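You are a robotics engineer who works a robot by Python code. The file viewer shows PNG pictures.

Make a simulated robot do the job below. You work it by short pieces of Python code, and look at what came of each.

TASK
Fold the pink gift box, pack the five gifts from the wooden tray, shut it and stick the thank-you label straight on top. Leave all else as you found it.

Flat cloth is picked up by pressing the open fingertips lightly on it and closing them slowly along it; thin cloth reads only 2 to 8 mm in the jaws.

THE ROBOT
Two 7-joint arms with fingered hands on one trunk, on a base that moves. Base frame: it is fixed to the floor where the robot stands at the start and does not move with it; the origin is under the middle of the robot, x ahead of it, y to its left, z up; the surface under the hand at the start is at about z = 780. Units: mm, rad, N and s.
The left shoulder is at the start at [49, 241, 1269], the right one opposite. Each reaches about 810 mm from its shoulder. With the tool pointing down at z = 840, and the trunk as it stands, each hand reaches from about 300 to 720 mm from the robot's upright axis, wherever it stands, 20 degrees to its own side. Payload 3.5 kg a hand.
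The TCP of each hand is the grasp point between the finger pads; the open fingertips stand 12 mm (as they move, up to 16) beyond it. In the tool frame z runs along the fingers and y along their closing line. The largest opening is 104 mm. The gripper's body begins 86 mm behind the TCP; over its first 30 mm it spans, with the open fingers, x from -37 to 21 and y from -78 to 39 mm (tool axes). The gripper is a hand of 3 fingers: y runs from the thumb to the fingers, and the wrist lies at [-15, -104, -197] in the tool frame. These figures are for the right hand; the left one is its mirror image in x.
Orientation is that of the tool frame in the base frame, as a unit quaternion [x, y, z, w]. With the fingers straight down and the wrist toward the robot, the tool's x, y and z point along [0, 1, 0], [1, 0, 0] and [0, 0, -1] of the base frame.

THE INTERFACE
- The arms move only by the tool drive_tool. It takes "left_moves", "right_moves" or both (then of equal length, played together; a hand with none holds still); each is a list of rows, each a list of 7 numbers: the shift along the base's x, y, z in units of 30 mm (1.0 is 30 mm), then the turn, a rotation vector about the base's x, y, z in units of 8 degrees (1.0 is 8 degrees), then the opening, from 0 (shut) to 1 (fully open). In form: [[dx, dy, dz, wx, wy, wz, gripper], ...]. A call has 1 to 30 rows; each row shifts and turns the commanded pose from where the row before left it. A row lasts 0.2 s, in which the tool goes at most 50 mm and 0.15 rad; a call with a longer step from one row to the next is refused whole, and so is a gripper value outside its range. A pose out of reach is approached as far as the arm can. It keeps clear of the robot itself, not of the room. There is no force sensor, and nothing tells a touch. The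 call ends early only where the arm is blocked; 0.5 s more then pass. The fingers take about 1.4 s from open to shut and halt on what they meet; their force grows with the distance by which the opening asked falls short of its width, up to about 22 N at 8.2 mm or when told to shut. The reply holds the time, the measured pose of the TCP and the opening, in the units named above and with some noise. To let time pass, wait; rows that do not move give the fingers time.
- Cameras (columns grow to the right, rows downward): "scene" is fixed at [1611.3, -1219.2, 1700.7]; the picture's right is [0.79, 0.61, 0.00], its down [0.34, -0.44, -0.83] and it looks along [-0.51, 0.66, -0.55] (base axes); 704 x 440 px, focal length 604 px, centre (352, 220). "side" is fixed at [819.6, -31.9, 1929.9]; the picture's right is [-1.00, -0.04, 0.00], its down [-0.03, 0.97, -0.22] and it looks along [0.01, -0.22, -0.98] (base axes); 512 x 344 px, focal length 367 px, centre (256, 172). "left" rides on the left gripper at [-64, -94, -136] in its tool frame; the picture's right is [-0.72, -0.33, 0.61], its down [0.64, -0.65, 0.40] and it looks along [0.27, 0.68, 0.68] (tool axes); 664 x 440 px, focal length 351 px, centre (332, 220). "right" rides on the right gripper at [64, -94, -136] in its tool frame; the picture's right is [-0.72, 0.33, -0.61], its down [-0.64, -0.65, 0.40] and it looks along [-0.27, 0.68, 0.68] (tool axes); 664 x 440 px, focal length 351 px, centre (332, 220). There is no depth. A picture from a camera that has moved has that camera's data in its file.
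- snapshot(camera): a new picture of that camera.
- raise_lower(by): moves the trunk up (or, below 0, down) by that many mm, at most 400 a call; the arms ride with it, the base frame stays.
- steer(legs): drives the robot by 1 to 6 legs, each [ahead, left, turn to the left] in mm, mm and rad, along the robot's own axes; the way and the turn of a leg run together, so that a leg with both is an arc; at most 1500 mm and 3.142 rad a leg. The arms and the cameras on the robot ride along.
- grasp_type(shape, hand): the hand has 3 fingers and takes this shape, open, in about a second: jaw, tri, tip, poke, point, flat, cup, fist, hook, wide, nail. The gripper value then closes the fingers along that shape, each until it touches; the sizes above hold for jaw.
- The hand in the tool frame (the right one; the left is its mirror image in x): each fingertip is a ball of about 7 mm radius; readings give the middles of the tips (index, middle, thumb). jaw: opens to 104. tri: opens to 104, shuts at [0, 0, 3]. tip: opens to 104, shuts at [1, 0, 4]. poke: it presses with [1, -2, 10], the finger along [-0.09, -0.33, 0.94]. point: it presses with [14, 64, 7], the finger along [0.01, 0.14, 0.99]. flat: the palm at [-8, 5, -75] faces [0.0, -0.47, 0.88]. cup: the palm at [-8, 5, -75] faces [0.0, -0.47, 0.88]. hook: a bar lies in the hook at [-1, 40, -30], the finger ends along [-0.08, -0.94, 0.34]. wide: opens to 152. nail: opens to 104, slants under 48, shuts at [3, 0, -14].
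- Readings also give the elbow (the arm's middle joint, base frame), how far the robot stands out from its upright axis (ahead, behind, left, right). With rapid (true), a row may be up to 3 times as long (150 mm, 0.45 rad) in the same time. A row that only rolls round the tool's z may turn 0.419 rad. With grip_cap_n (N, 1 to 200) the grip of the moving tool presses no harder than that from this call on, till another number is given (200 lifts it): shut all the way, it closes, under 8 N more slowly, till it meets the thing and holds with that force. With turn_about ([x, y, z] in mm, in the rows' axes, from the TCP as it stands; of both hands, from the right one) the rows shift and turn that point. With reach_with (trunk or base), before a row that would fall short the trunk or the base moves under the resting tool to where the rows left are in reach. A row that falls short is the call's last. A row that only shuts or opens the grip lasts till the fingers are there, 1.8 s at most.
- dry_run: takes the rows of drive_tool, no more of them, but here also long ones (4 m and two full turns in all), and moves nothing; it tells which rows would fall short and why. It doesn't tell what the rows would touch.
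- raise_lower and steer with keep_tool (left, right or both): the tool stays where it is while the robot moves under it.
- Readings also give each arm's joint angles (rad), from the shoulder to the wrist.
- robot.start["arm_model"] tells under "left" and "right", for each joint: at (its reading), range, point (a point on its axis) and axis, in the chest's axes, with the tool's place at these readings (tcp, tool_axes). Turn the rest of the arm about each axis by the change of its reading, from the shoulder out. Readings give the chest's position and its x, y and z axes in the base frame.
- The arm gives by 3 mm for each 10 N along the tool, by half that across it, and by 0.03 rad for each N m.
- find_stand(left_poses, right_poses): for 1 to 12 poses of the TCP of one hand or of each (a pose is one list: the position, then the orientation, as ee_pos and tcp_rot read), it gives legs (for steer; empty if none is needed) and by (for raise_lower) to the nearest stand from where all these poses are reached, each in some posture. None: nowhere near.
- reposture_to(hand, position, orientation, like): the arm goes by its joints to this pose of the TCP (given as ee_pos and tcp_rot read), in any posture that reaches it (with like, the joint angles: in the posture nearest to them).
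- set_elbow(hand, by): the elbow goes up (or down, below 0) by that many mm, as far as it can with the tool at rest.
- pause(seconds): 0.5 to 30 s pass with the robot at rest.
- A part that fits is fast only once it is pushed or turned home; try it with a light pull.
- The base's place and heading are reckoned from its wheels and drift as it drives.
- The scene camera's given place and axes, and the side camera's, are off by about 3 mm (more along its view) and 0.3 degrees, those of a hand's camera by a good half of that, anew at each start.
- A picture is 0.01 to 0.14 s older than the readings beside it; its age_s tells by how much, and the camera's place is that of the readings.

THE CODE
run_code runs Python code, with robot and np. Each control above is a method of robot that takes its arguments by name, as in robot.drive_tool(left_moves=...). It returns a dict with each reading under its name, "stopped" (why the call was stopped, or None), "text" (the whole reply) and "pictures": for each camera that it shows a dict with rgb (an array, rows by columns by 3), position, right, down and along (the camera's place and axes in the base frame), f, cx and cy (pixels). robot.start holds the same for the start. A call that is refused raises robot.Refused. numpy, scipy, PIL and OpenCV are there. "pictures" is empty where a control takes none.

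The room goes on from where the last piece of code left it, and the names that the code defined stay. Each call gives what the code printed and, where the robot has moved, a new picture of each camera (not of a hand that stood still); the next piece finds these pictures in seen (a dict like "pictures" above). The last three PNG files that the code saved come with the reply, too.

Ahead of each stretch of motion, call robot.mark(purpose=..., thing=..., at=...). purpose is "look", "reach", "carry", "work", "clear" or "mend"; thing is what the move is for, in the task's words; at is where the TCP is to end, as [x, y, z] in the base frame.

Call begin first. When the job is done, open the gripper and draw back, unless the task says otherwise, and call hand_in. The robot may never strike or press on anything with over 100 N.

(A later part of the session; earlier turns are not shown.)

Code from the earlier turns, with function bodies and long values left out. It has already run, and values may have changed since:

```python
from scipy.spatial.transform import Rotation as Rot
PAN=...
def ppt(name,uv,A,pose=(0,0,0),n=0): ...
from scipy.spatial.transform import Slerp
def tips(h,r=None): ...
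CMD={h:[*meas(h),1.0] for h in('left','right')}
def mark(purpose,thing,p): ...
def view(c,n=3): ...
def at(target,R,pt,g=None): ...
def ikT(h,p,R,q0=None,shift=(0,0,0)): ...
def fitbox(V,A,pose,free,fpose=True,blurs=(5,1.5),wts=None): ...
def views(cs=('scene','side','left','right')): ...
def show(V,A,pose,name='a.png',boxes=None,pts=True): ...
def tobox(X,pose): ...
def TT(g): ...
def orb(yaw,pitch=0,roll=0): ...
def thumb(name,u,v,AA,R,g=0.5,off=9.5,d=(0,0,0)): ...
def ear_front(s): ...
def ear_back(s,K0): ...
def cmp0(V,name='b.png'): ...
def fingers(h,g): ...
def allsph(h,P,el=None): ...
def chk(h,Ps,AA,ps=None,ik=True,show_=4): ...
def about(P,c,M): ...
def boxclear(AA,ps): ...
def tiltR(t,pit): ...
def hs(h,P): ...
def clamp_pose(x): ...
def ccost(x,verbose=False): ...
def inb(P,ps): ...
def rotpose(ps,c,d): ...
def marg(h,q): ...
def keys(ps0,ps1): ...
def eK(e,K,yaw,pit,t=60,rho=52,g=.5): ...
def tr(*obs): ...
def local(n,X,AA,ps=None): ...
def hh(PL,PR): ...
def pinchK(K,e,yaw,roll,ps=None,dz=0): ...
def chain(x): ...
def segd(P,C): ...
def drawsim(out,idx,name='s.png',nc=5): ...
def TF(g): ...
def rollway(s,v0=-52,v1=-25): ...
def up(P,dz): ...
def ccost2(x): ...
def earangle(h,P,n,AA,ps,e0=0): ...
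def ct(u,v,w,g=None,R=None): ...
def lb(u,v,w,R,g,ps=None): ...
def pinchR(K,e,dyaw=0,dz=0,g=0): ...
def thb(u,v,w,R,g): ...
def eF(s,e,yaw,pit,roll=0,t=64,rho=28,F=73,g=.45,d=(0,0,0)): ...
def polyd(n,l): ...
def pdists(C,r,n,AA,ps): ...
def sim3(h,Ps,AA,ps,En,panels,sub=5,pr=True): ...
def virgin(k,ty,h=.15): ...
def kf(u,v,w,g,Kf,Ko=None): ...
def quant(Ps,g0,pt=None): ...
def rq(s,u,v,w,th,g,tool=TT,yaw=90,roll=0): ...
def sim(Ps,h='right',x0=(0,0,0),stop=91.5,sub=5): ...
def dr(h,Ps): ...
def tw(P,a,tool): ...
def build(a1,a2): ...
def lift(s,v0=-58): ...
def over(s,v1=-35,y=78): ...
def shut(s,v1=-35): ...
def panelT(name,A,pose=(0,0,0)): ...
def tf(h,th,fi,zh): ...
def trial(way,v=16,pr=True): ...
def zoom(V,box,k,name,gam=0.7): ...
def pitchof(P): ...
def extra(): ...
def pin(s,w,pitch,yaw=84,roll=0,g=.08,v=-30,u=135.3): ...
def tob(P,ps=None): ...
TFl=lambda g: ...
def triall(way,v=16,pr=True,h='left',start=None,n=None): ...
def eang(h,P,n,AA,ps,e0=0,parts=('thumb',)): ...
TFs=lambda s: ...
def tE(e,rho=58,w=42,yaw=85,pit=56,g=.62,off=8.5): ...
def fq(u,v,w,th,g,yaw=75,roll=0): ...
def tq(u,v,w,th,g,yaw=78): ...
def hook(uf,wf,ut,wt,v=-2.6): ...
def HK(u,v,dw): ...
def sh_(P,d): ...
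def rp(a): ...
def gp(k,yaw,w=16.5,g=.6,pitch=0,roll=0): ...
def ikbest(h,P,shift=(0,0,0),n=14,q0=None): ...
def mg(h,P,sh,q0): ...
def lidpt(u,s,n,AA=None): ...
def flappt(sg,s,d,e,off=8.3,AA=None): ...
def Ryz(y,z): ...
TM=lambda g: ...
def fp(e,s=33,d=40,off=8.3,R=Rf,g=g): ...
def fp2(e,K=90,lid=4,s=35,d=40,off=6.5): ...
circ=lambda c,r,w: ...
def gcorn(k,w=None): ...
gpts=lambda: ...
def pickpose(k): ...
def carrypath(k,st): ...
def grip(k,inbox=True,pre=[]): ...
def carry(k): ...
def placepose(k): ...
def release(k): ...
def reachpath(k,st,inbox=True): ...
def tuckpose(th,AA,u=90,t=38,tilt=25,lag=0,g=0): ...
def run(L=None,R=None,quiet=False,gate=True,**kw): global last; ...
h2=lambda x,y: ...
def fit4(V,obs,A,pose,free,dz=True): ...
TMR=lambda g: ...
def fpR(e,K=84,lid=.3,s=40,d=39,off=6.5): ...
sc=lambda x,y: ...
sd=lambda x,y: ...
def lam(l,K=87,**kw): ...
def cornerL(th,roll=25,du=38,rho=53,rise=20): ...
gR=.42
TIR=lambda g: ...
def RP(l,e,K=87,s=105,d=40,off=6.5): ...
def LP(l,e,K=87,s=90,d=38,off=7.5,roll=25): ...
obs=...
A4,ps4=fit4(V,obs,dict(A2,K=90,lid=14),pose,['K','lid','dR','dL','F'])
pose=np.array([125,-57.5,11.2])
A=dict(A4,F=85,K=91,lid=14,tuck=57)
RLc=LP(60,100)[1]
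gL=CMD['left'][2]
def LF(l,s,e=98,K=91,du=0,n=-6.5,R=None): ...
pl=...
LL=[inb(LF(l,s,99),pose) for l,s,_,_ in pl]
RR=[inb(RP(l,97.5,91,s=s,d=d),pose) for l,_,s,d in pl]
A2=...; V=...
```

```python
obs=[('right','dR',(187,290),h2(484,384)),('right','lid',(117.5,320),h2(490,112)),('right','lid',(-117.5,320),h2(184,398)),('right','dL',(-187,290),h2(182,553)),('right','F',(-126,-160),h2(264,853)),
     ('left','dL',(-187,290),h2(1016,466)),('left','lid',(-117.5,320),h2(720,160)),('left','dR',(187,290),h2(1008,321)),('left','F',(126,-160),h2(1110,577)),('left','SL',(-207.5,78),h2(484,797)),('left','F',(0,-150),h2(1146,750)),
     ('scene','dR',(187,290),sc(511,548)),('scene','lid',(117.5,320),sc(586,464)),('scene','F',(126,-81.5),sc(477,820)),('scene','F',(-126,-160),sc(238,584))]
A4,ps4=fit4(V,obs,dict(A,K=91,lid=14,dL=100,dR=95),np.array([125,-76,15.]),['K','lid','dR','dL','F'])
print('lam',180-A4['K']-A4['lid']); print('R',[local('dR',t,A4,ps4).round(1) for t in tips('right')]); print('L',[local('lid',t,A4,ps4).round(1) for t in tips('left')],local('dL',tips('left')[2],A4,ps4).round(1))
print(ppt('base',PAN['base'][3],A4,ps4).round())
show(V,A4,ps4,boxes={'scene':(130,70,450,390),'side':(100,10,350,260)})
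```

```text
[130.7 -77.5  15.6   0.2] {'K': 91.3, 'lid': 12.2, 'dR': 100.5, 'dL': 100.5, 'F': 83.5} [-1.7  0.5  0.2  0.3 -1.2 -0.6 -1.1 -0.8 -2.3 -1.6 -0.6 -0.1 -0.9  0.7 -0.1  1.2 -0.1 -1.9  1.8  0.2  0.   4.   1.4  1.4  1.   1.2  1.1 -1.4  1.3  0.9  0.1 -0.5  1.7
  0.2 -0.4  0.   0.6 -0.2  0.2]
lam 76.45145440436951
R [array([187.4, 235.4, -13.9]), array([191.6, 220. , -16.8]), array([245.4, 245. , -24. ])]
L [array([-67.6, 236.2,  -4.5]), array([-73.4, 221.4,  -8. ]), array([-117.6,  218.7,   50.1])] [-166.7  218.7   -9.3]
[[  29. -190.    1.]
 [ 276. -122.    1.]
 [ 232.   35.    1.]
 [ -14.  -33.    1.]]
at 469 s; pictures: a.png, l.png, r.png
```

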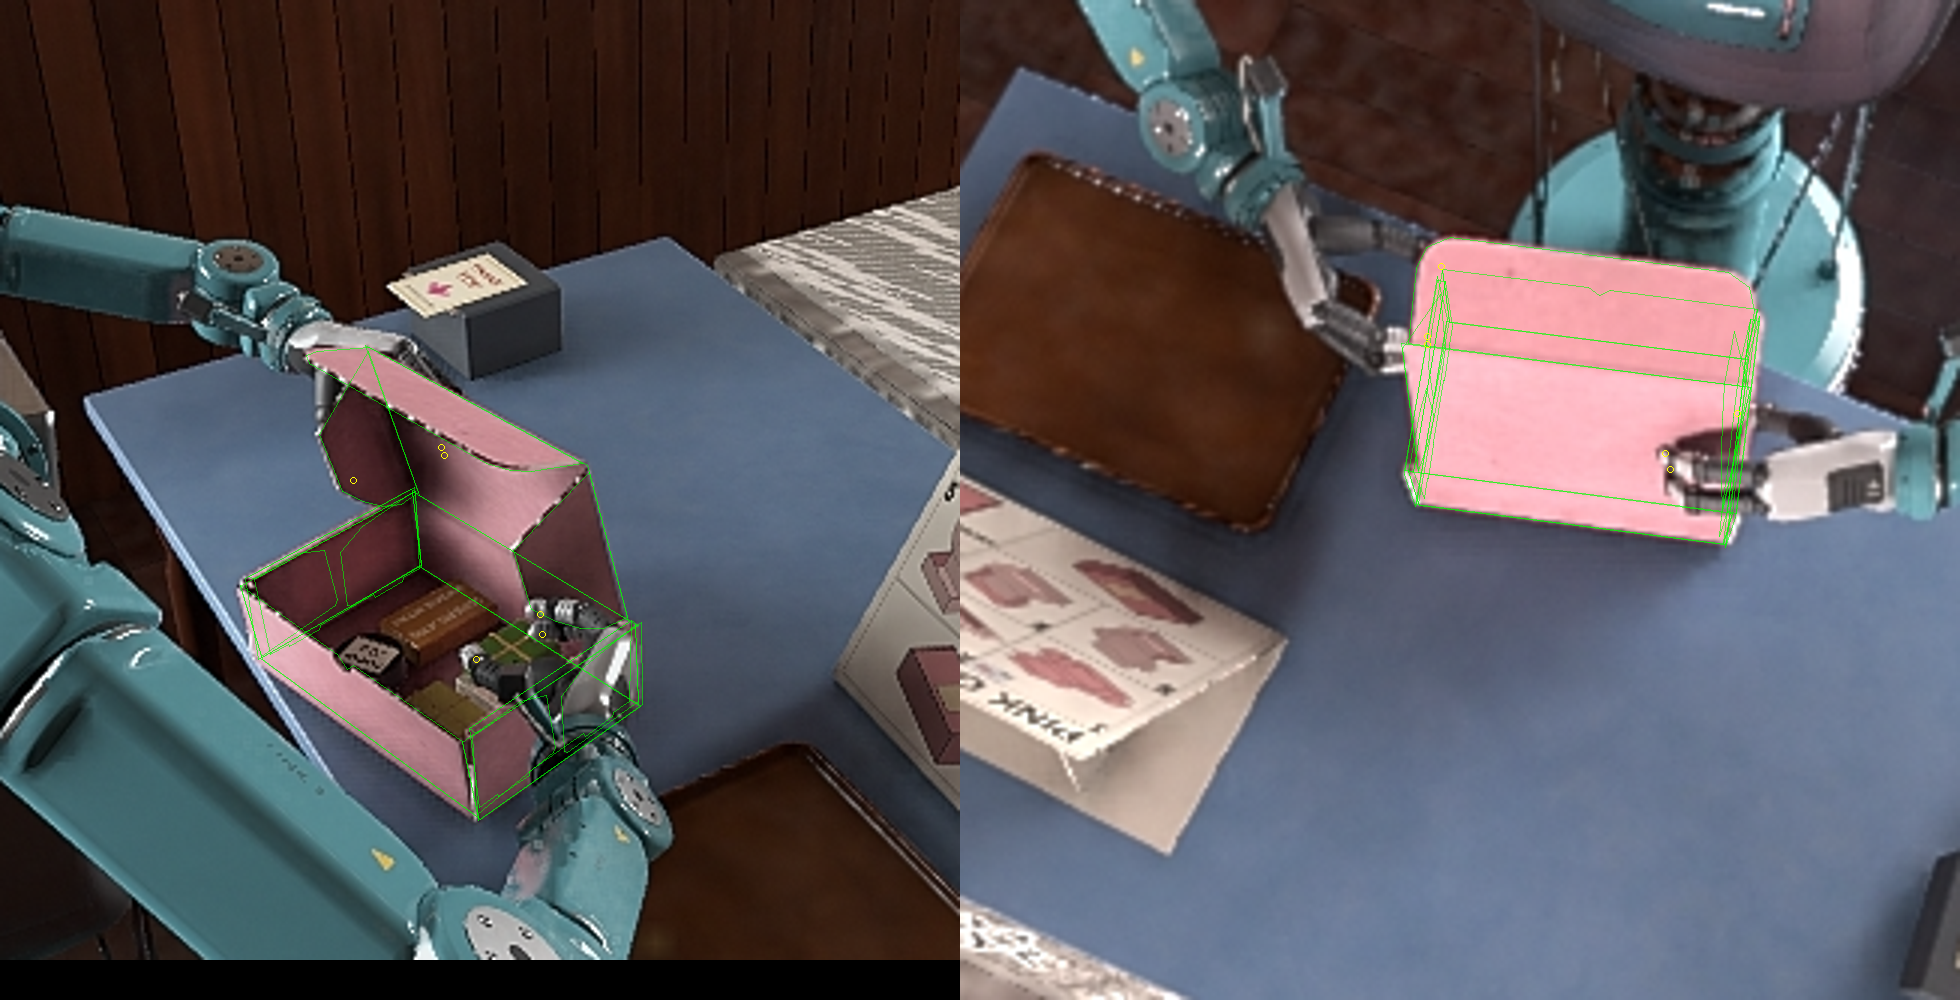

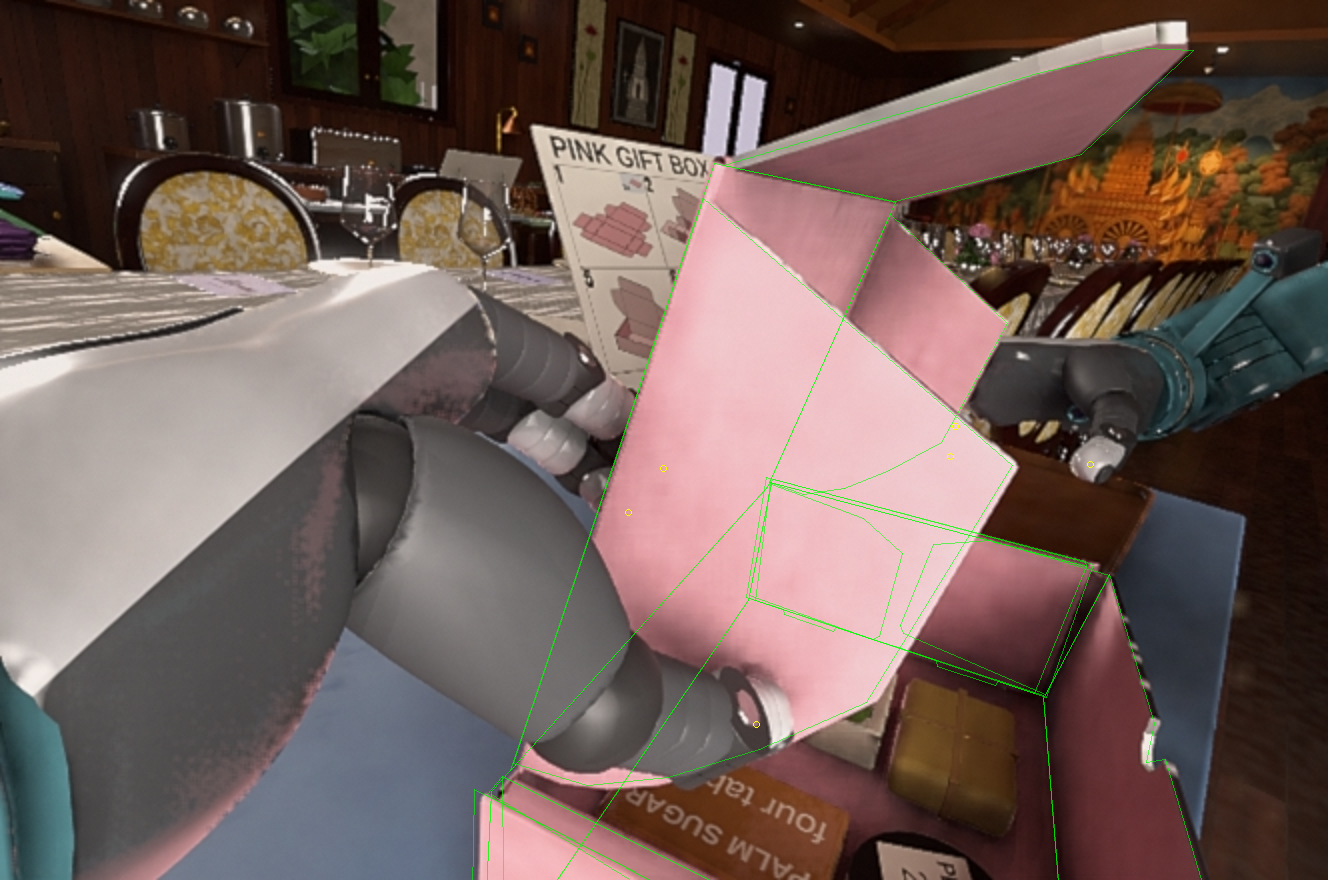

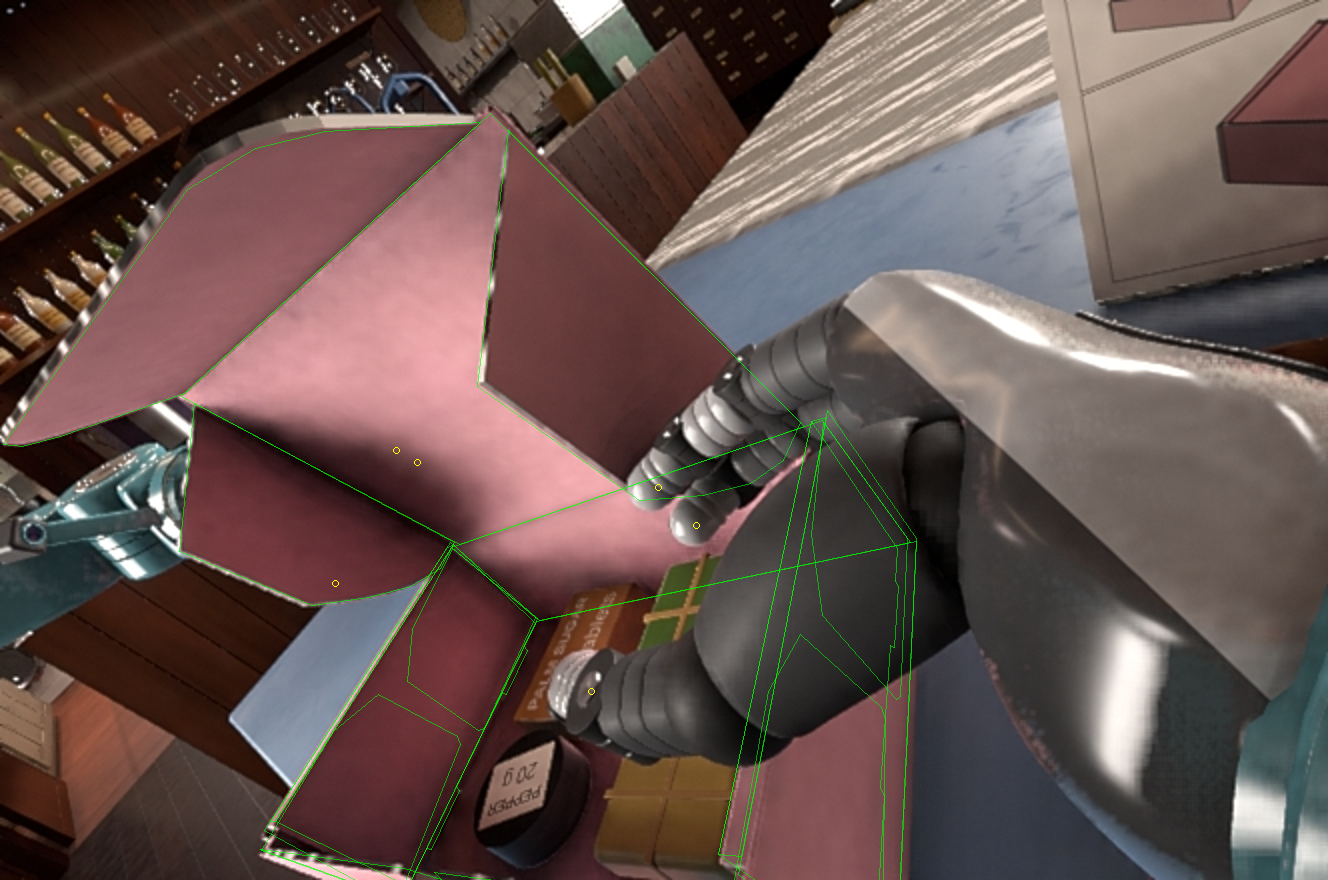

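```python
pose=np.array([131.,-77.5,15.6]); A=dict(A4,F=84.5,tuck=57,dL=100,dR=97)
def LT(l,sm,nm,phi,e=98,gap=-1.5,K=90.5,rise=20,du=42,rho=74,tuck=57,out=0):
    "left hand: finger tips near (sm,nm) of the lid frame, touching lid or tuck; thumb on the flap at angle e"
    AA=lam(l,K,tuck=tuck); Rl_,t=panelT('lid',AA,(0,0,0)); ph=np.radians(phi); yi=Rl_@np.array([0,np.sin(ph),-np.cos(ph)])
    f=lidpt(-80,sm,nm,AA); roll=np.degrees(np.arctan2(yi[2],yi[1])); P=cornerL(f-yi*rho-[du,0,0],roll=roll,du=du,rho=rho,rise=rise)
    for _ in range(6):
        k,C,r=hs('left',P); m=k=='fing'; d=min(pdists(C[m],r[m],n,AA,(0,0,0))[0].min() for n in('lid','tuck')); P=sh_(P,-yi*(d-gap))
    th=Rl_.T@(P[0]+P[1]@TT(P[2])-t); er=np.radians(e); ut=-117.5-(th[2]*np.cos(er)+7.5)/np.sin(er)
    return sh_(P,(ut-th[0]-out,0,0))
def info(P,AA,h='left'):
    P=inb(P,pose); F=[P[0]+P[1]@np.array([x*(1 if h=='left' else -1),52*P[2]+7,4]) for x in(-6,11)]; th=P[0]+P[1]@TT(P[2])
    print('   fing lid',[(local('lid',f,AA)-[0,160,0]).round().astype(int).tolist() for f in F],'thumb lid',(local('lid',th,AA)-[0,160,0]).round().astype(int).tolist(),'w',th[2].round(),'wrist',(P[0]+P[1]@[15 if h=='left' else -15,-104,-197]).round())
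for rise in(20,0,-15):
  q=None; print('rise',rise)
  for l,sm,nm,phi in[(82,175,8,55),(70,175,8,55),(58,175,8,55),(48,165,-8,45),(38,140,-10,35)]:
    P=LT(l,sm,nm,phi,rise=rise); AA=lam(l,90.5,tuck=57,dL=98); Q=inb(P,pose); q,e,er,el=ikT('left',Q[0],Q[1],q); print(l,q.round(2),round(e),el.round(),round(P[2],2)); info(P,AA)
    if rise==20: chk('left',[Q,Q],AA)
```

```text
rise 20
82 [-0.03  0.63 -0.01  2.11  1.89 -0.71 -0.86] 0 [-239. -442.  192.] 0.68
   fing lid [[-73, 177, 13], [-78, 170, -2]] thumb lid [-118, 114, 50] w 186.0 wrist [-170. -176.  248.]
 chk left 2 ikerr 0 [('fing', 'tuck', -2, '@0'), ('thumb', 'dL', -2, '@1'), ('palm', 'tuck', 24, '@1')]
70 [-0.14  0.36  0.14  2.15  1.82 -0.92 -1.13] 0 [-171. -480.  159.] 0.68
   fing lid [[-73, 177, 13], [-78, 170, -2]] thumb lid [-118, 114, 50] w 170.0 wrist [-161. -208.  224.]
 chk left 2 ikerr 0 [('fing', 'tuck', -2, '@0'), ('thumb', 'dL', -2, '@1'), ('palm', 'tuck', 24, '@1')]
58 [-0.24  0.23  0.19  2.15  1.87 -1.04 -1.49] 0 [-134. -511.  153.] 0.68
   fing lid [[-73, 177, 13], [-78, 170, -2]] thumb lid [-118, 114, 50] w 150.0 wrist [-153. -234.  195.]
 chk left 2 ikerr 0 [('fing', 'tuck', -2, '@0'), ('thumb', 'dL', -2, '@0'), ('palm', 'tuck', 24, '@1')]
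48 [-0.26  0.2   0.19  2.11  1.89 -1.07 -1.56] 0 [-126. -517.  153.] 0.68
   fing lid [[-74, 167, -2], [-79, 157, -16]] thumb lid [-119, 112, 45] w 132.0 wrist [-153. -239.  177.]
 chk left 2 ikerr 0 [('fing', 'tuck', -2, '@0'), ('thumb', 'dL', -2, '@0'), ('fing', 'lid', 7, '@0'), ('palm', 'lid', 25, '@1')]
38 [-0.26  0.17  0.18  2.    1.91 -1.11 -1.67] 0 [-117. -516.  151.] 0.68
   fing lid [[-74, 144, -7], [-79, 133, -18]] thumb lid [-118, 98, 49] w 101.0 wrist [-152. -239.  146.]
 chk left 2 ikerr 0 [('fing', 'lid', -2, '@0'), ('thumb', 'dL', -2, '@1'), ('fing', 'tuck', 11, '@0'), ('palm', 'lid', 15, '@0')]
rise 0
82 [ 0.17  0.43  0.06  1.8   2.03 -1.19 -0.84] 0 [-190. -392.  166.] 0.68
   fing lid [[-75, 178, 13], [-75, 168, 0]] thumb lid [-118, 114, 51] w 185.0 wrist [-192. -117.  219.]
70 [ 0.07  0.35  0.13  1.88  1.98 -1.27 -1.04] 0 [-167. -418.  154.] 0.68
   fing lid [[-75, 178, 13], [-75, 168, 0]] thumb lid [-118, 114, 51] w 169.0 wrist [-185. -144.  209.]
58 [-0.02  0.33  0.14  1.93  1.99 -1.29 -1.3 ] 0 [-162. -445.  152.] 0.68
   fing lid [[-75, 178, 13], [-75, 168, 0]] thumb lid [-118, 114, 51] w 149.0 wrist [-178. -169.  194.]
48 [-0.04  0.32  0.13  1.89  2.   -1.3  -1.36] 0 [-160. -452.  151.] 0.68
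   fing lid [[-76, 167, -2], [-76, 155, -14]] thumb lid [-119, 111, 46] w 131.0 wrist [-177. -174.  176.]
38 [-0.04  0.3   0.11  1.79  2.   -1.33 -1.47] 0 [-154. -453.  150.] 0.68
   fing lid [[-75, 145, -7], [-75, 131, -17]] thumb lid [-118, 98, 50] w 101.0 wrist [-177. -174.  145.]
rise -15
82 [ 0.32  0.37  0.03  1.54  2.13 -1.43 -0.81] 0 [-172. -350.  168.] 0.68
   fing lid [[-77, 179, 12], [-73, 168, 0]] thumb lid [-118, 115, 50] w 187.0 wrist [-195.  -72.  192.]
70 [ 0.24  0.36  0.05  1.64  2.11 -1.46 -0.99] 0 [-170. -373.  161.] 0.68
   fing lid [[-77, 179, 12], [-73, 168, 0]] thumb lid [-118, 115, 50] w 171.0 wrist [-189.  -95.  192.]
58 [ 0.15  0.39  0.03  1.73  2.1  -1.45 -1.21] 0 [-178. -396.  160.] 0.68
   fing lid [[-77, 179, 12], [-73, 168, 0]] thumb lid [-118, 115, 50] w 151.0 wrist [-183. -118.  187.]
48 [ 0.13  0.39  0.01  1.68  2.11 -1.46 -1.28] 0 [-177. -402.  159.] 0.68
   fing lid [[-77, 167, -2], [-73, 154, -12]] thumb lid [-119, 110, 47] w 130.0 wrist [-182. -123.  167.]
38 [ 0.14  0.38 -0.02  1.58  2.1  -1.49 -1.38] 0 [-173. -401.  158.] 0.68
   fing lid [[-76, 145, -7], [-73, 131, -15]] thumb lid [-118, 98, 50] w 100.0 wrist [-181. -122.  137.]
at 469 s; pictures: none, as the robot has not moved
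```

```python
Lb=tob(CMD['left']); Rb=tob(CMD['right']); Ar=lam(82,90,tuck=57,dL=52,dR=48)
def LA(l,e,d=48,off=7.5,lift=11,K=90,rise=-5):
    "approach: the top hold, lifted, with the thumb at depth d on the flap at angle e"
    P=LT(l,175,8,55,K=K,rise=rise); AA=lam(l,K); th=P[0]+P[1]@TT(P[2]); Rl_,t=panelT('lid',AA,(0,0,0)); s=(Rl_.T@(th-t))[1]-160
    return at(flappt(-1,s+lift,d,e,off,AA),P[1],TT(P[2]),P[2])
Lp=LA(82,52,off=22); sl=Slerp([0,1],Rot.from_matrix([Lb[1],Lp[1]]))
wayL=[sh_(Lb,(-10,7,1)),sh_(Lb,(-26,16,4)),sh_(Lb,(-46,26,10)),((Lp[0]+Lb[0]+[-46,26,10])/2+[-10,10,0],sl(.5).as_matrix(),Lp[2]),Lp]
Rp=RP(82,48,90,s=108,d=44,off=17)
wayR=[sh_(Rb,(4,11,4)),sh_(Rb,(15,24,9)),sh_(Rb,(36,40,18)),sh_(Rp,(4,0,-12)),Rp]
L=[inb(P,pose) for P in wayL[:3]]; L+=triall(wayL[3:],v=16,start=L[-1],pr=False)
R=[inb(P,pose) for P in wayR[:3]]; R+=triall(wayR[3:],v=12,h='right',start=R[-1],pr=False)
chk('left',L[2:],Ar); chk('right',R[2:],Ar); chk('left',L[2:],lam(87,88,dL=52)); chk('left',L[2:],lam(77,91,dL=52)); print(len(L),len(R),dr('left',L),dr('right',R))
for P in L[:3]+L[-1:]: info(tob(P),Ar)
print([local('dR',P[0]+P[1]@TIR(gR),dict(Ar,dR=e)).round() for P,e in zip(R,(92,75,50))])
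```

```text
chk left 7 ikerr 0 [('thumb', 'dL', 9, '@0'), ('fing', 'lid', 13, '@0'), ('fing', 'dL', 20, '@4')]
 chk right 5 ikerr 0 [('fing', 'dR', -8, '@0'), ('thumb', 'dR', 19, '@4')]
 chk left 7 ikerr 0 [('fing', 'lid', 3, '@0'), ('thumb', 'dL', 4, '@6'), ('fing', 'dL', 5, '@1'), ('fing', 'tuck', 12, '@6')]
 chk left 7 ikerr 0 [('thumb', 'dL', 13, '@0'), ('fing', 'lid', 22, '@0'), ('fing', 'dL', 29, '@0')]
9 7 every row is in reach every row is in reach
   fing lid [[-80, 76, -2], [-84, 62, -10]] thumb lid [-128, 54, 49] w 126.0 wrist [-197.  -98.  199.]
   fing lid [[-96, 78, -11], [-100, 64, -19]] thumb lid [-144, 55, 40] w 129.0 wrist [-215.  -94.  202.]
   fing lid [[-116, 83, -22], [-120, 68, -30]] thumb lid [-164, 60, 29] w 135.0 wrist [-237.  -90.  208.]
   fing lid [[-123, 188, -12], [-122, 178, -26]] thumb lid [-163, 127, 23] w 202.0 wrist [-246.  -90.  225.]
[array([185., 232.,  -4.]), array([173., 235.,   2.]), array([168., 241.,  -2.])]
at 469 s; pictures: scene, side
```

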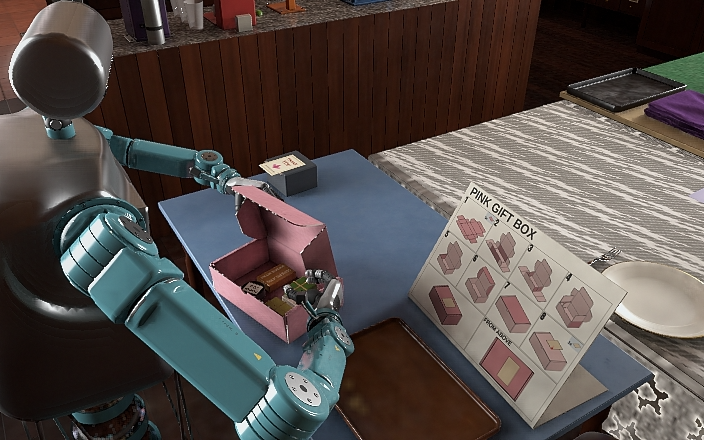

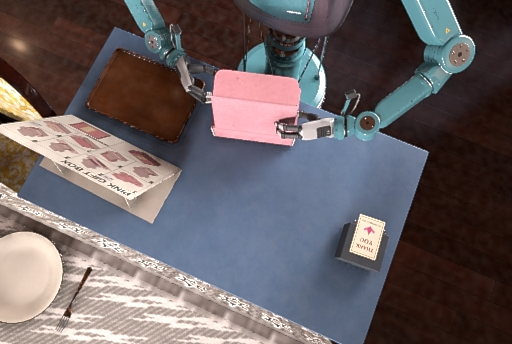

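```python
wayR=[sh_(Rb,(10,10,3)),sh_(Rb,(29,24,8)),sh_(Rb,(48,42,16)),sh_(Rp,(5,0,-12)),Rp]
R=[inb(P,pose) for P in wayR[:3]]; R+=triall(wayR[3:],v=12,h='right',start=R[-1],pr=False)
print([local('dR',P[0]+P[1]@TIR(gR),dict(Ar,dR=e)).round() for P,e in zip(R,(85,66,48))]); chk('right',R[2:],Ar)
mark('mend','pink gift box (lid)',L[-1][0])
if run(L,R):
    V=views(); A2,_=fitbox(V,Ar,pose,['K','lid','dL','dR','tuck'],fpose=False); show(V,A2,pose,boxes={'scene':(130,70,450,390),'side':(100,10,350,260)})
```

```text
[array([187., 231.,  -2.]), array([178., 234.,  -2.]), array([174., 239., -10.])]
 chk right 4 ikerr 0 [('fing', 'dR', 2, '@0'), ('thumb', 'dR', 19, '@3')]
left p [-24.  -62.3 234.9] err [ 1.  -1.3  0.2] rot [0.3 0.2 0.3] w 67.0 q [ 0.29  0.79 -0.21  1.62  2.51 -1.12 -1.06]
   tips [[-4.0, -46.7, 267.3], [-7.7, -32.8, 258.9], [-36.4, -83.4, 202.2]] tool [[-5.7, 40.5, 4.5], [10.9, 39.7, 3.8], [-0.2, -40.8, 2.9]] elb [-273. -371.  228.]
right p [286.5 -17.7 179.6] err [ 0.1 -0.9  0.3] rot [-0.2 -0.  -0.1] w 43.6 q [ 1.14  0.96 -1.58  1.6   0.04  0.55  2.49]
   tips [[272.3, 8.8, 183.2], [275.6, 9.3, 167.3], [293.3, -46.6, 179.2]] tool [[5.5, 29.5, 4.2], [-10.7, 29.5, 4.2], [-0.9, -29.5, 2.7]] elb [ 651. -259.  336.]
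pose [131.  -77.5  15.6] {'K': 89.5, 'lid': 5.9, 'F': 84.5, 'tuck': 55.2, 'eFL': 90.0, 'eFR': 90.0, 'eKR': 90.0, 'eKL': 90.0, 'dL': 57.4, 'dR': 54.9, 'SR': 90.0, 'tl': 0.0, 'rR': 85.0, 'IR': 95.0, 'SL': 90.0, 'tr': 0.0, 'rL': 85.0, 'IL': 95.0}
at 471 s; pictures: scene, right, left, side, a.png, l.png, r.png
```

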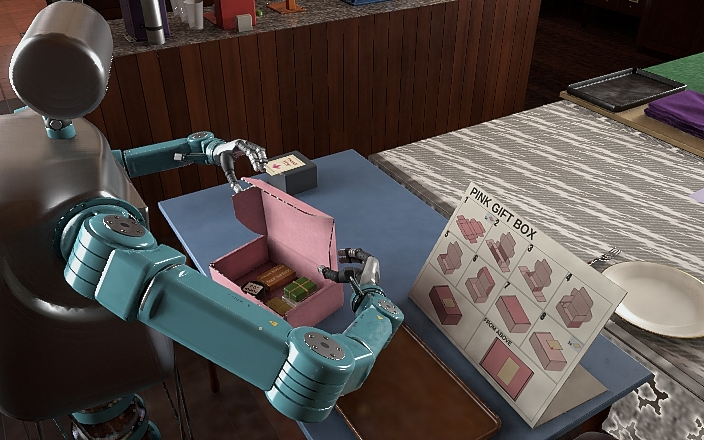

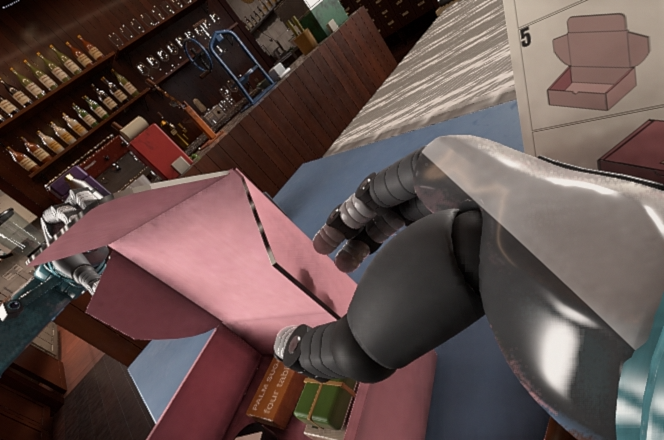

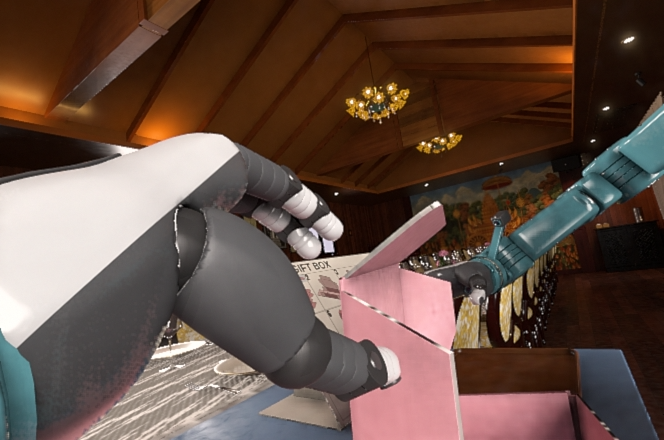

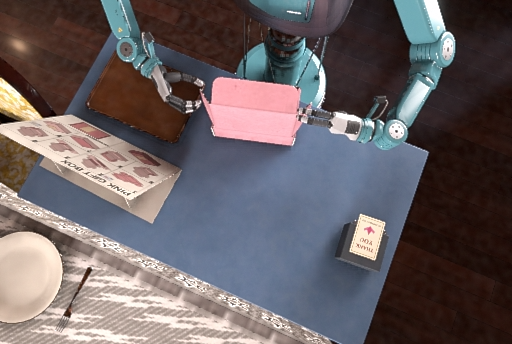

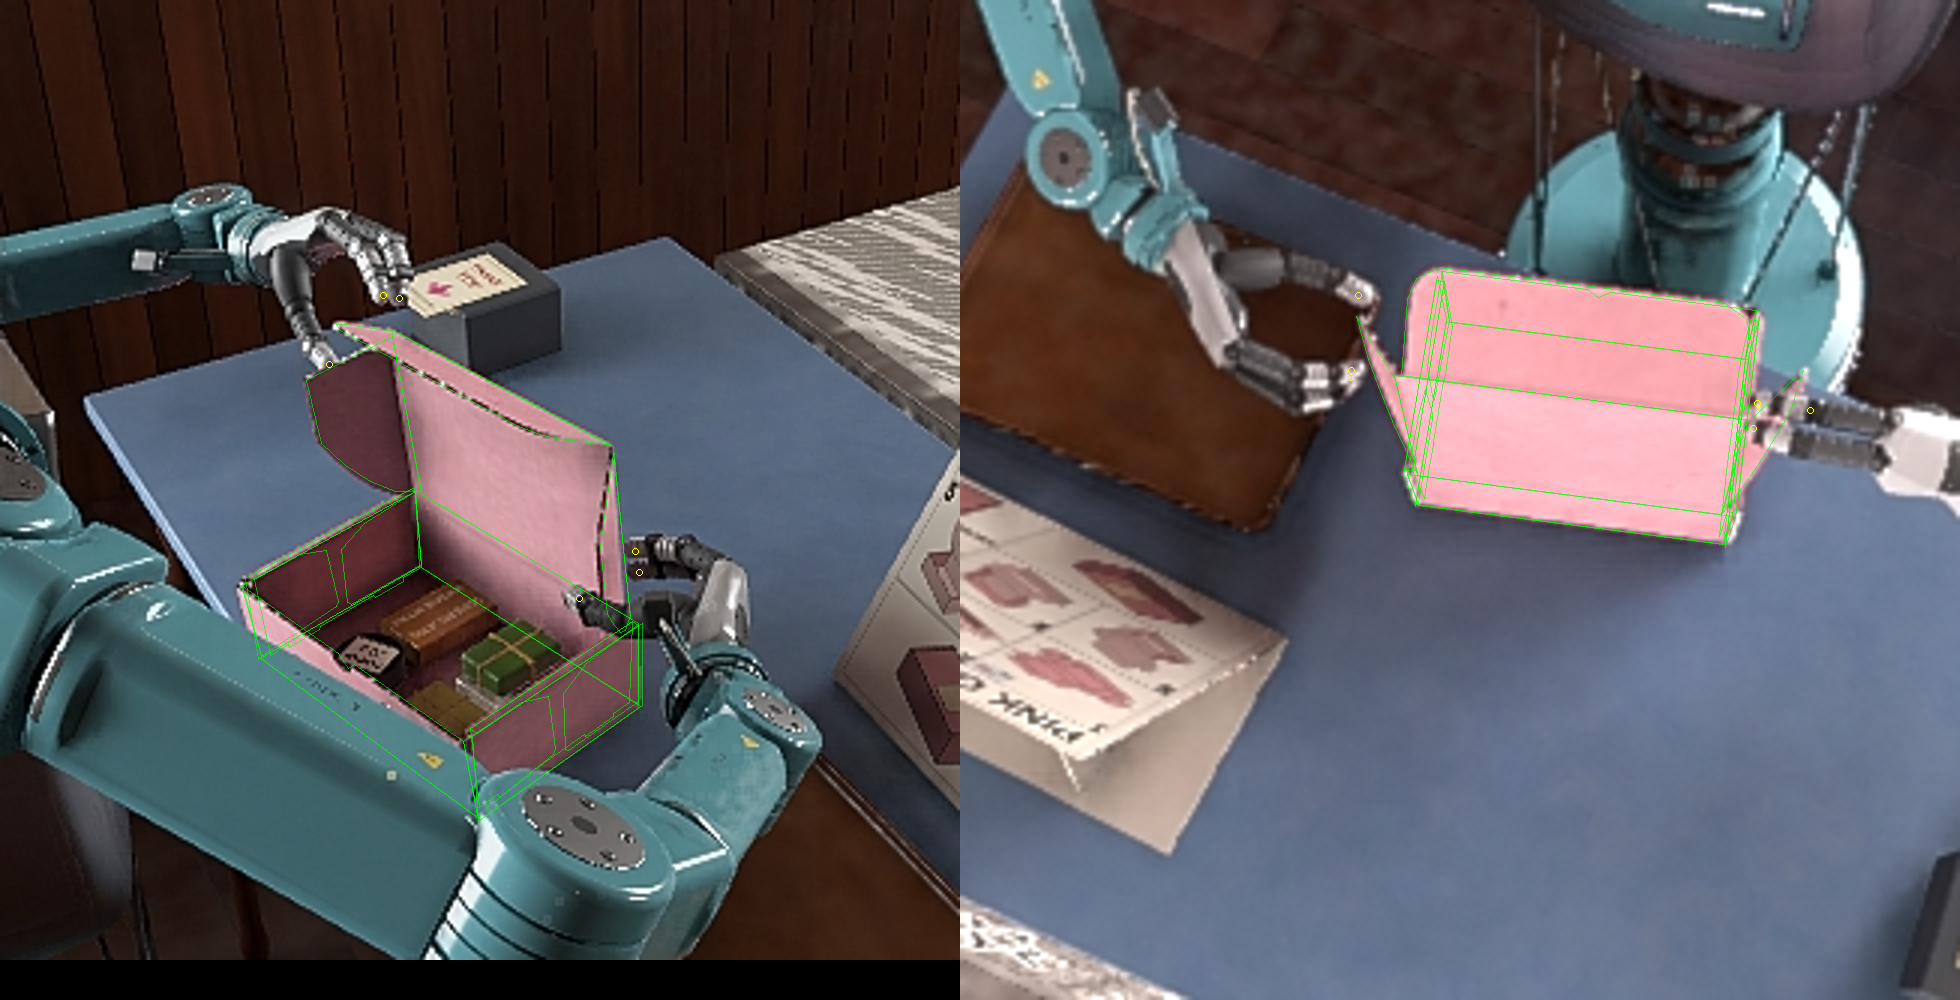

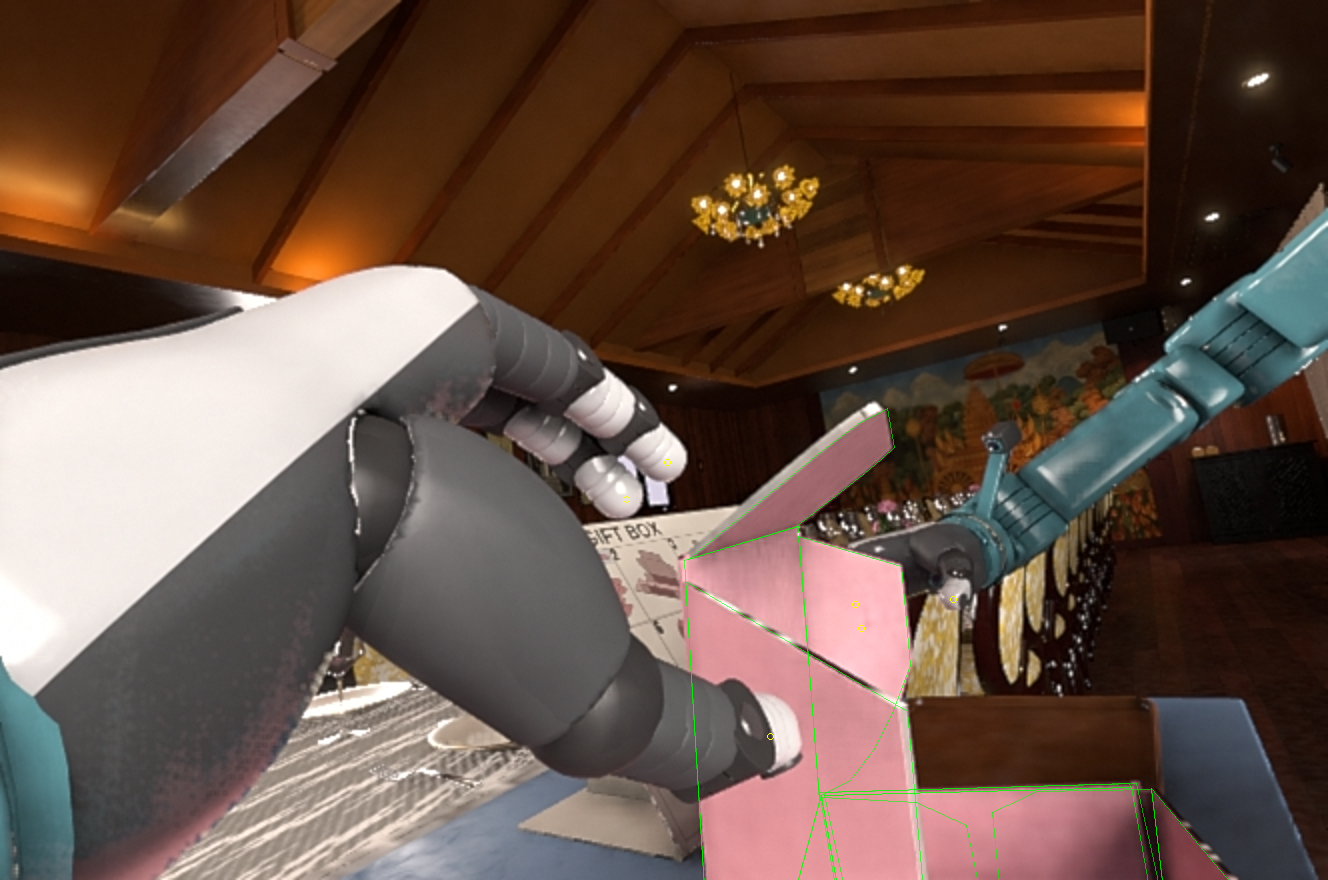

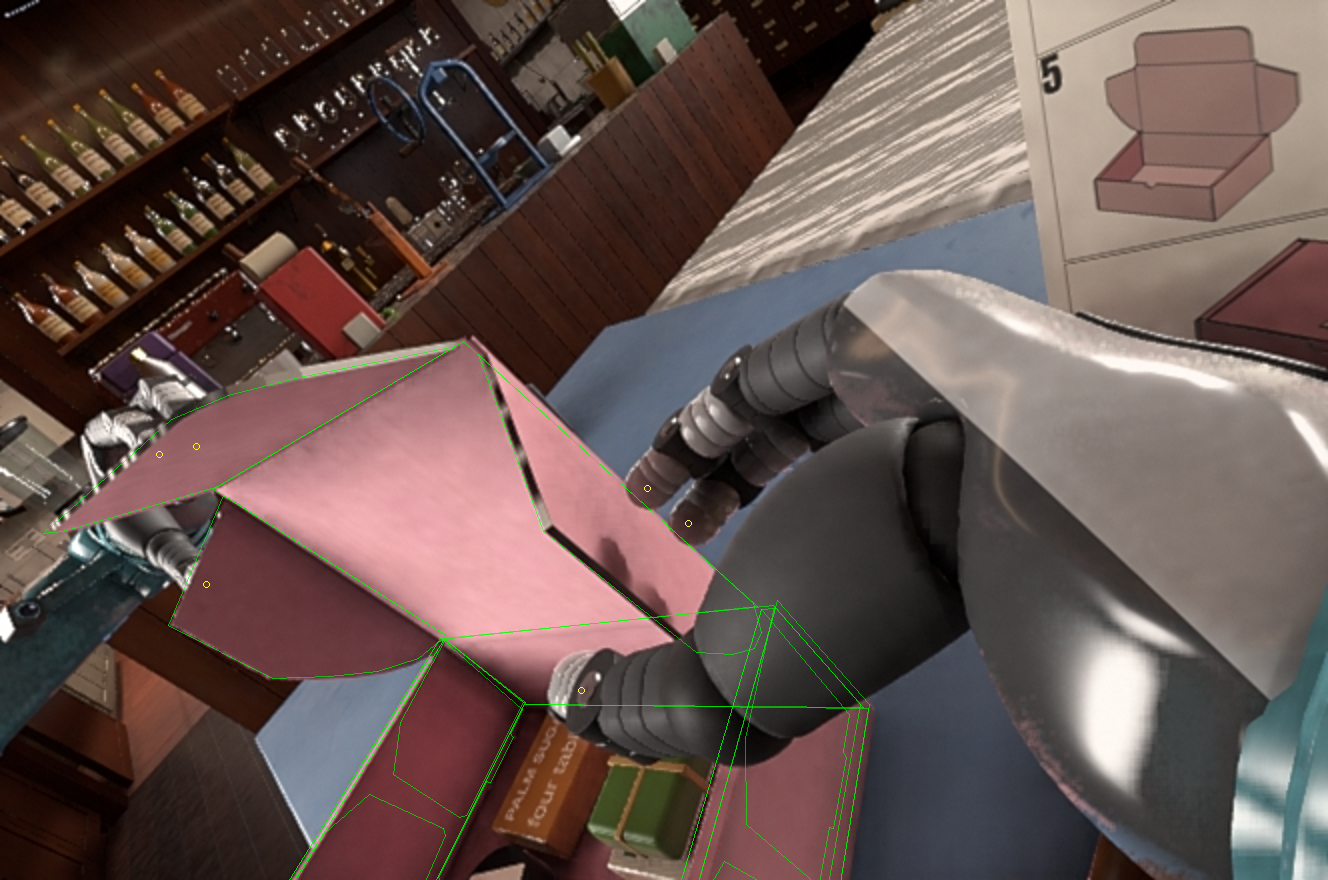

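```python
A=dict(A2); l0,K0=84,89.7
es=[(56,54,12,10),(58,56,7.5,6.5),(68,66,7.5,6.5),(79,77,7.5,6.5),(90,88,7.5,6.5),(98,97,7.5,6.5)]
L=[inb(LA(l0,a,off=c,K=K0,lift=lf),pose) for (a,b,c,d),lf in zip(es,(10,9,9,9,9,7))]; R=[inb(RP(l0,b,K0,s=108,d=44,off=d),pose) for a,b,c,d in es]
L+=[inb(LT(l0,175,8,55,K=K0,rise=-5,tuck=55,gap=-1),pose)]
for P,(a,b,c,d) in zip(L,es+es[-1:]): chk('left',[P,P],dict(A,dL=max(a,57)),ik=False)
print([np.round(np.linalg.norm(X[0][0]-CMD[h][0])) for h,X in(('left',L),('right',R))])
mark('work','pink gift box (dust flaps)',L[-1][0])
if run(L,R):
    V=views(); A2,_=fitbox(V,dict(A,dL=97,dR=96),pose,['K','lid','dL','dR','tuck'],fpose=False); show(V,A2,pose,boxes={'scene':(130,70,450,390),'side':(100,10,350,260)})
    print([local('tuck',t,A2).round(1) for t in tips('left')[:2]],local('dL',tips('left')[2],A2).round(1),local('dR',tips('right')[0],A2).round(1))
```

```text
chk left 2 ikerr 0 [('thumb', 'dL', 3, '@1'), ('fing', 'tuck', 16, '@1'), ('fing', 'lid', 30, '@1')]
 chk left 2 ikerr 0 [('thumb', 'dL', -3, '@0'), ('fing', 'tuck', 13, '@0'), ('fing', 'lid', 13, '@1')]
 chk left 2 ikerr 0 [('thumb', 'dL', -3, '@0'), ('fing', 'tuck', 10, '@1')]
 chk left 2 ikerr 0 [('thumb', 'dL', -2, '@1'), ('fing', 'tuck', 7, '@0')]
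 chk left 2 ikerr 0 [('thumb', 'dL', -2, '@0'), ('fing', 'tuck', 6, '@0'), ('fing', 'lid', 29, '@0')]
 chk left 2 ikerr 0 [('thumb', 'dL', -2, '@0'), ('fing', 'tuck', 4, '@0'), ('palm', 'lid', 26, '@0'), ('fing', 'lid', 26, '@0')]
 chk left 2 ikerr 0 [('fing', 'tuck', -2, '@1'), ('thumb', 'dL', -2, '@0'), ('fing', 'lid', 20, '@0'), ('palm', 'lid', 23, '@1')]
[np.float64(11.0), np.float64(9.0)]
left p [ 25.  -67.6 223.5] err [ 0.4 -1.1  1.1] rot [0.2 0.2 0.2] w 71.7 q [ 0.28  0.72 -0.28  1.71  2.44 -1.   -1.02]
   tips [[45.1, -50.2, 256.9], [42.1, -36.3, 248.1], [11.6, -92.4, 189.9]] tool [[-5.8, 42.1, 4.2], [10.9, 41.7, 4.0], [-1.3, -43.8, 2.4]] elb [-257. -372.  214.]
right p [252.5 -47.1 178.1] err [ 0.5 -1.   0. ] rot [-0.2 -0.2 -0.2] w 44.8 q [ 1.08  0.96 -1.55  1.74  0.06  0.4   2.43]
   tips [[239.6, -21.8, 182.4], [241.7, -20.1, 165.8], [258.5, -77.6, 178.1]] tool [[6.1, 27.9, 3.3], [-10.7, 29.5, 4.2], [-0.3, -30.8, 3.9]] elb [ 649. -266.  324.]
pose [131.  -77.5  15.6] {'K': 89.0, 'lid': 9.7, 'F': 84.5, 'tuck': 53.9, 'eFL': 90.0, 'eFR': 90.0, 'eKR': 90.0, 'eKL': 90.0, 'dL': 96.1, 'dR': 86.2, 'SR': 90.0, 'tl': 0.0, 'rR': 85.0, 'IR': 95.0, 'SL': 90.0, 'tr': 0.0, 'rL': 85.0, 'IL': 95.0}
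[array([-75.4, 337.3, -12.7]), array([-74.6, 320.6, -11.4])] [-164.9  278.9   -6.6] [159.9 270.6   0.8]
at 473 s; pictures: scene, right, left, side, a.png, l.png, r.png
```

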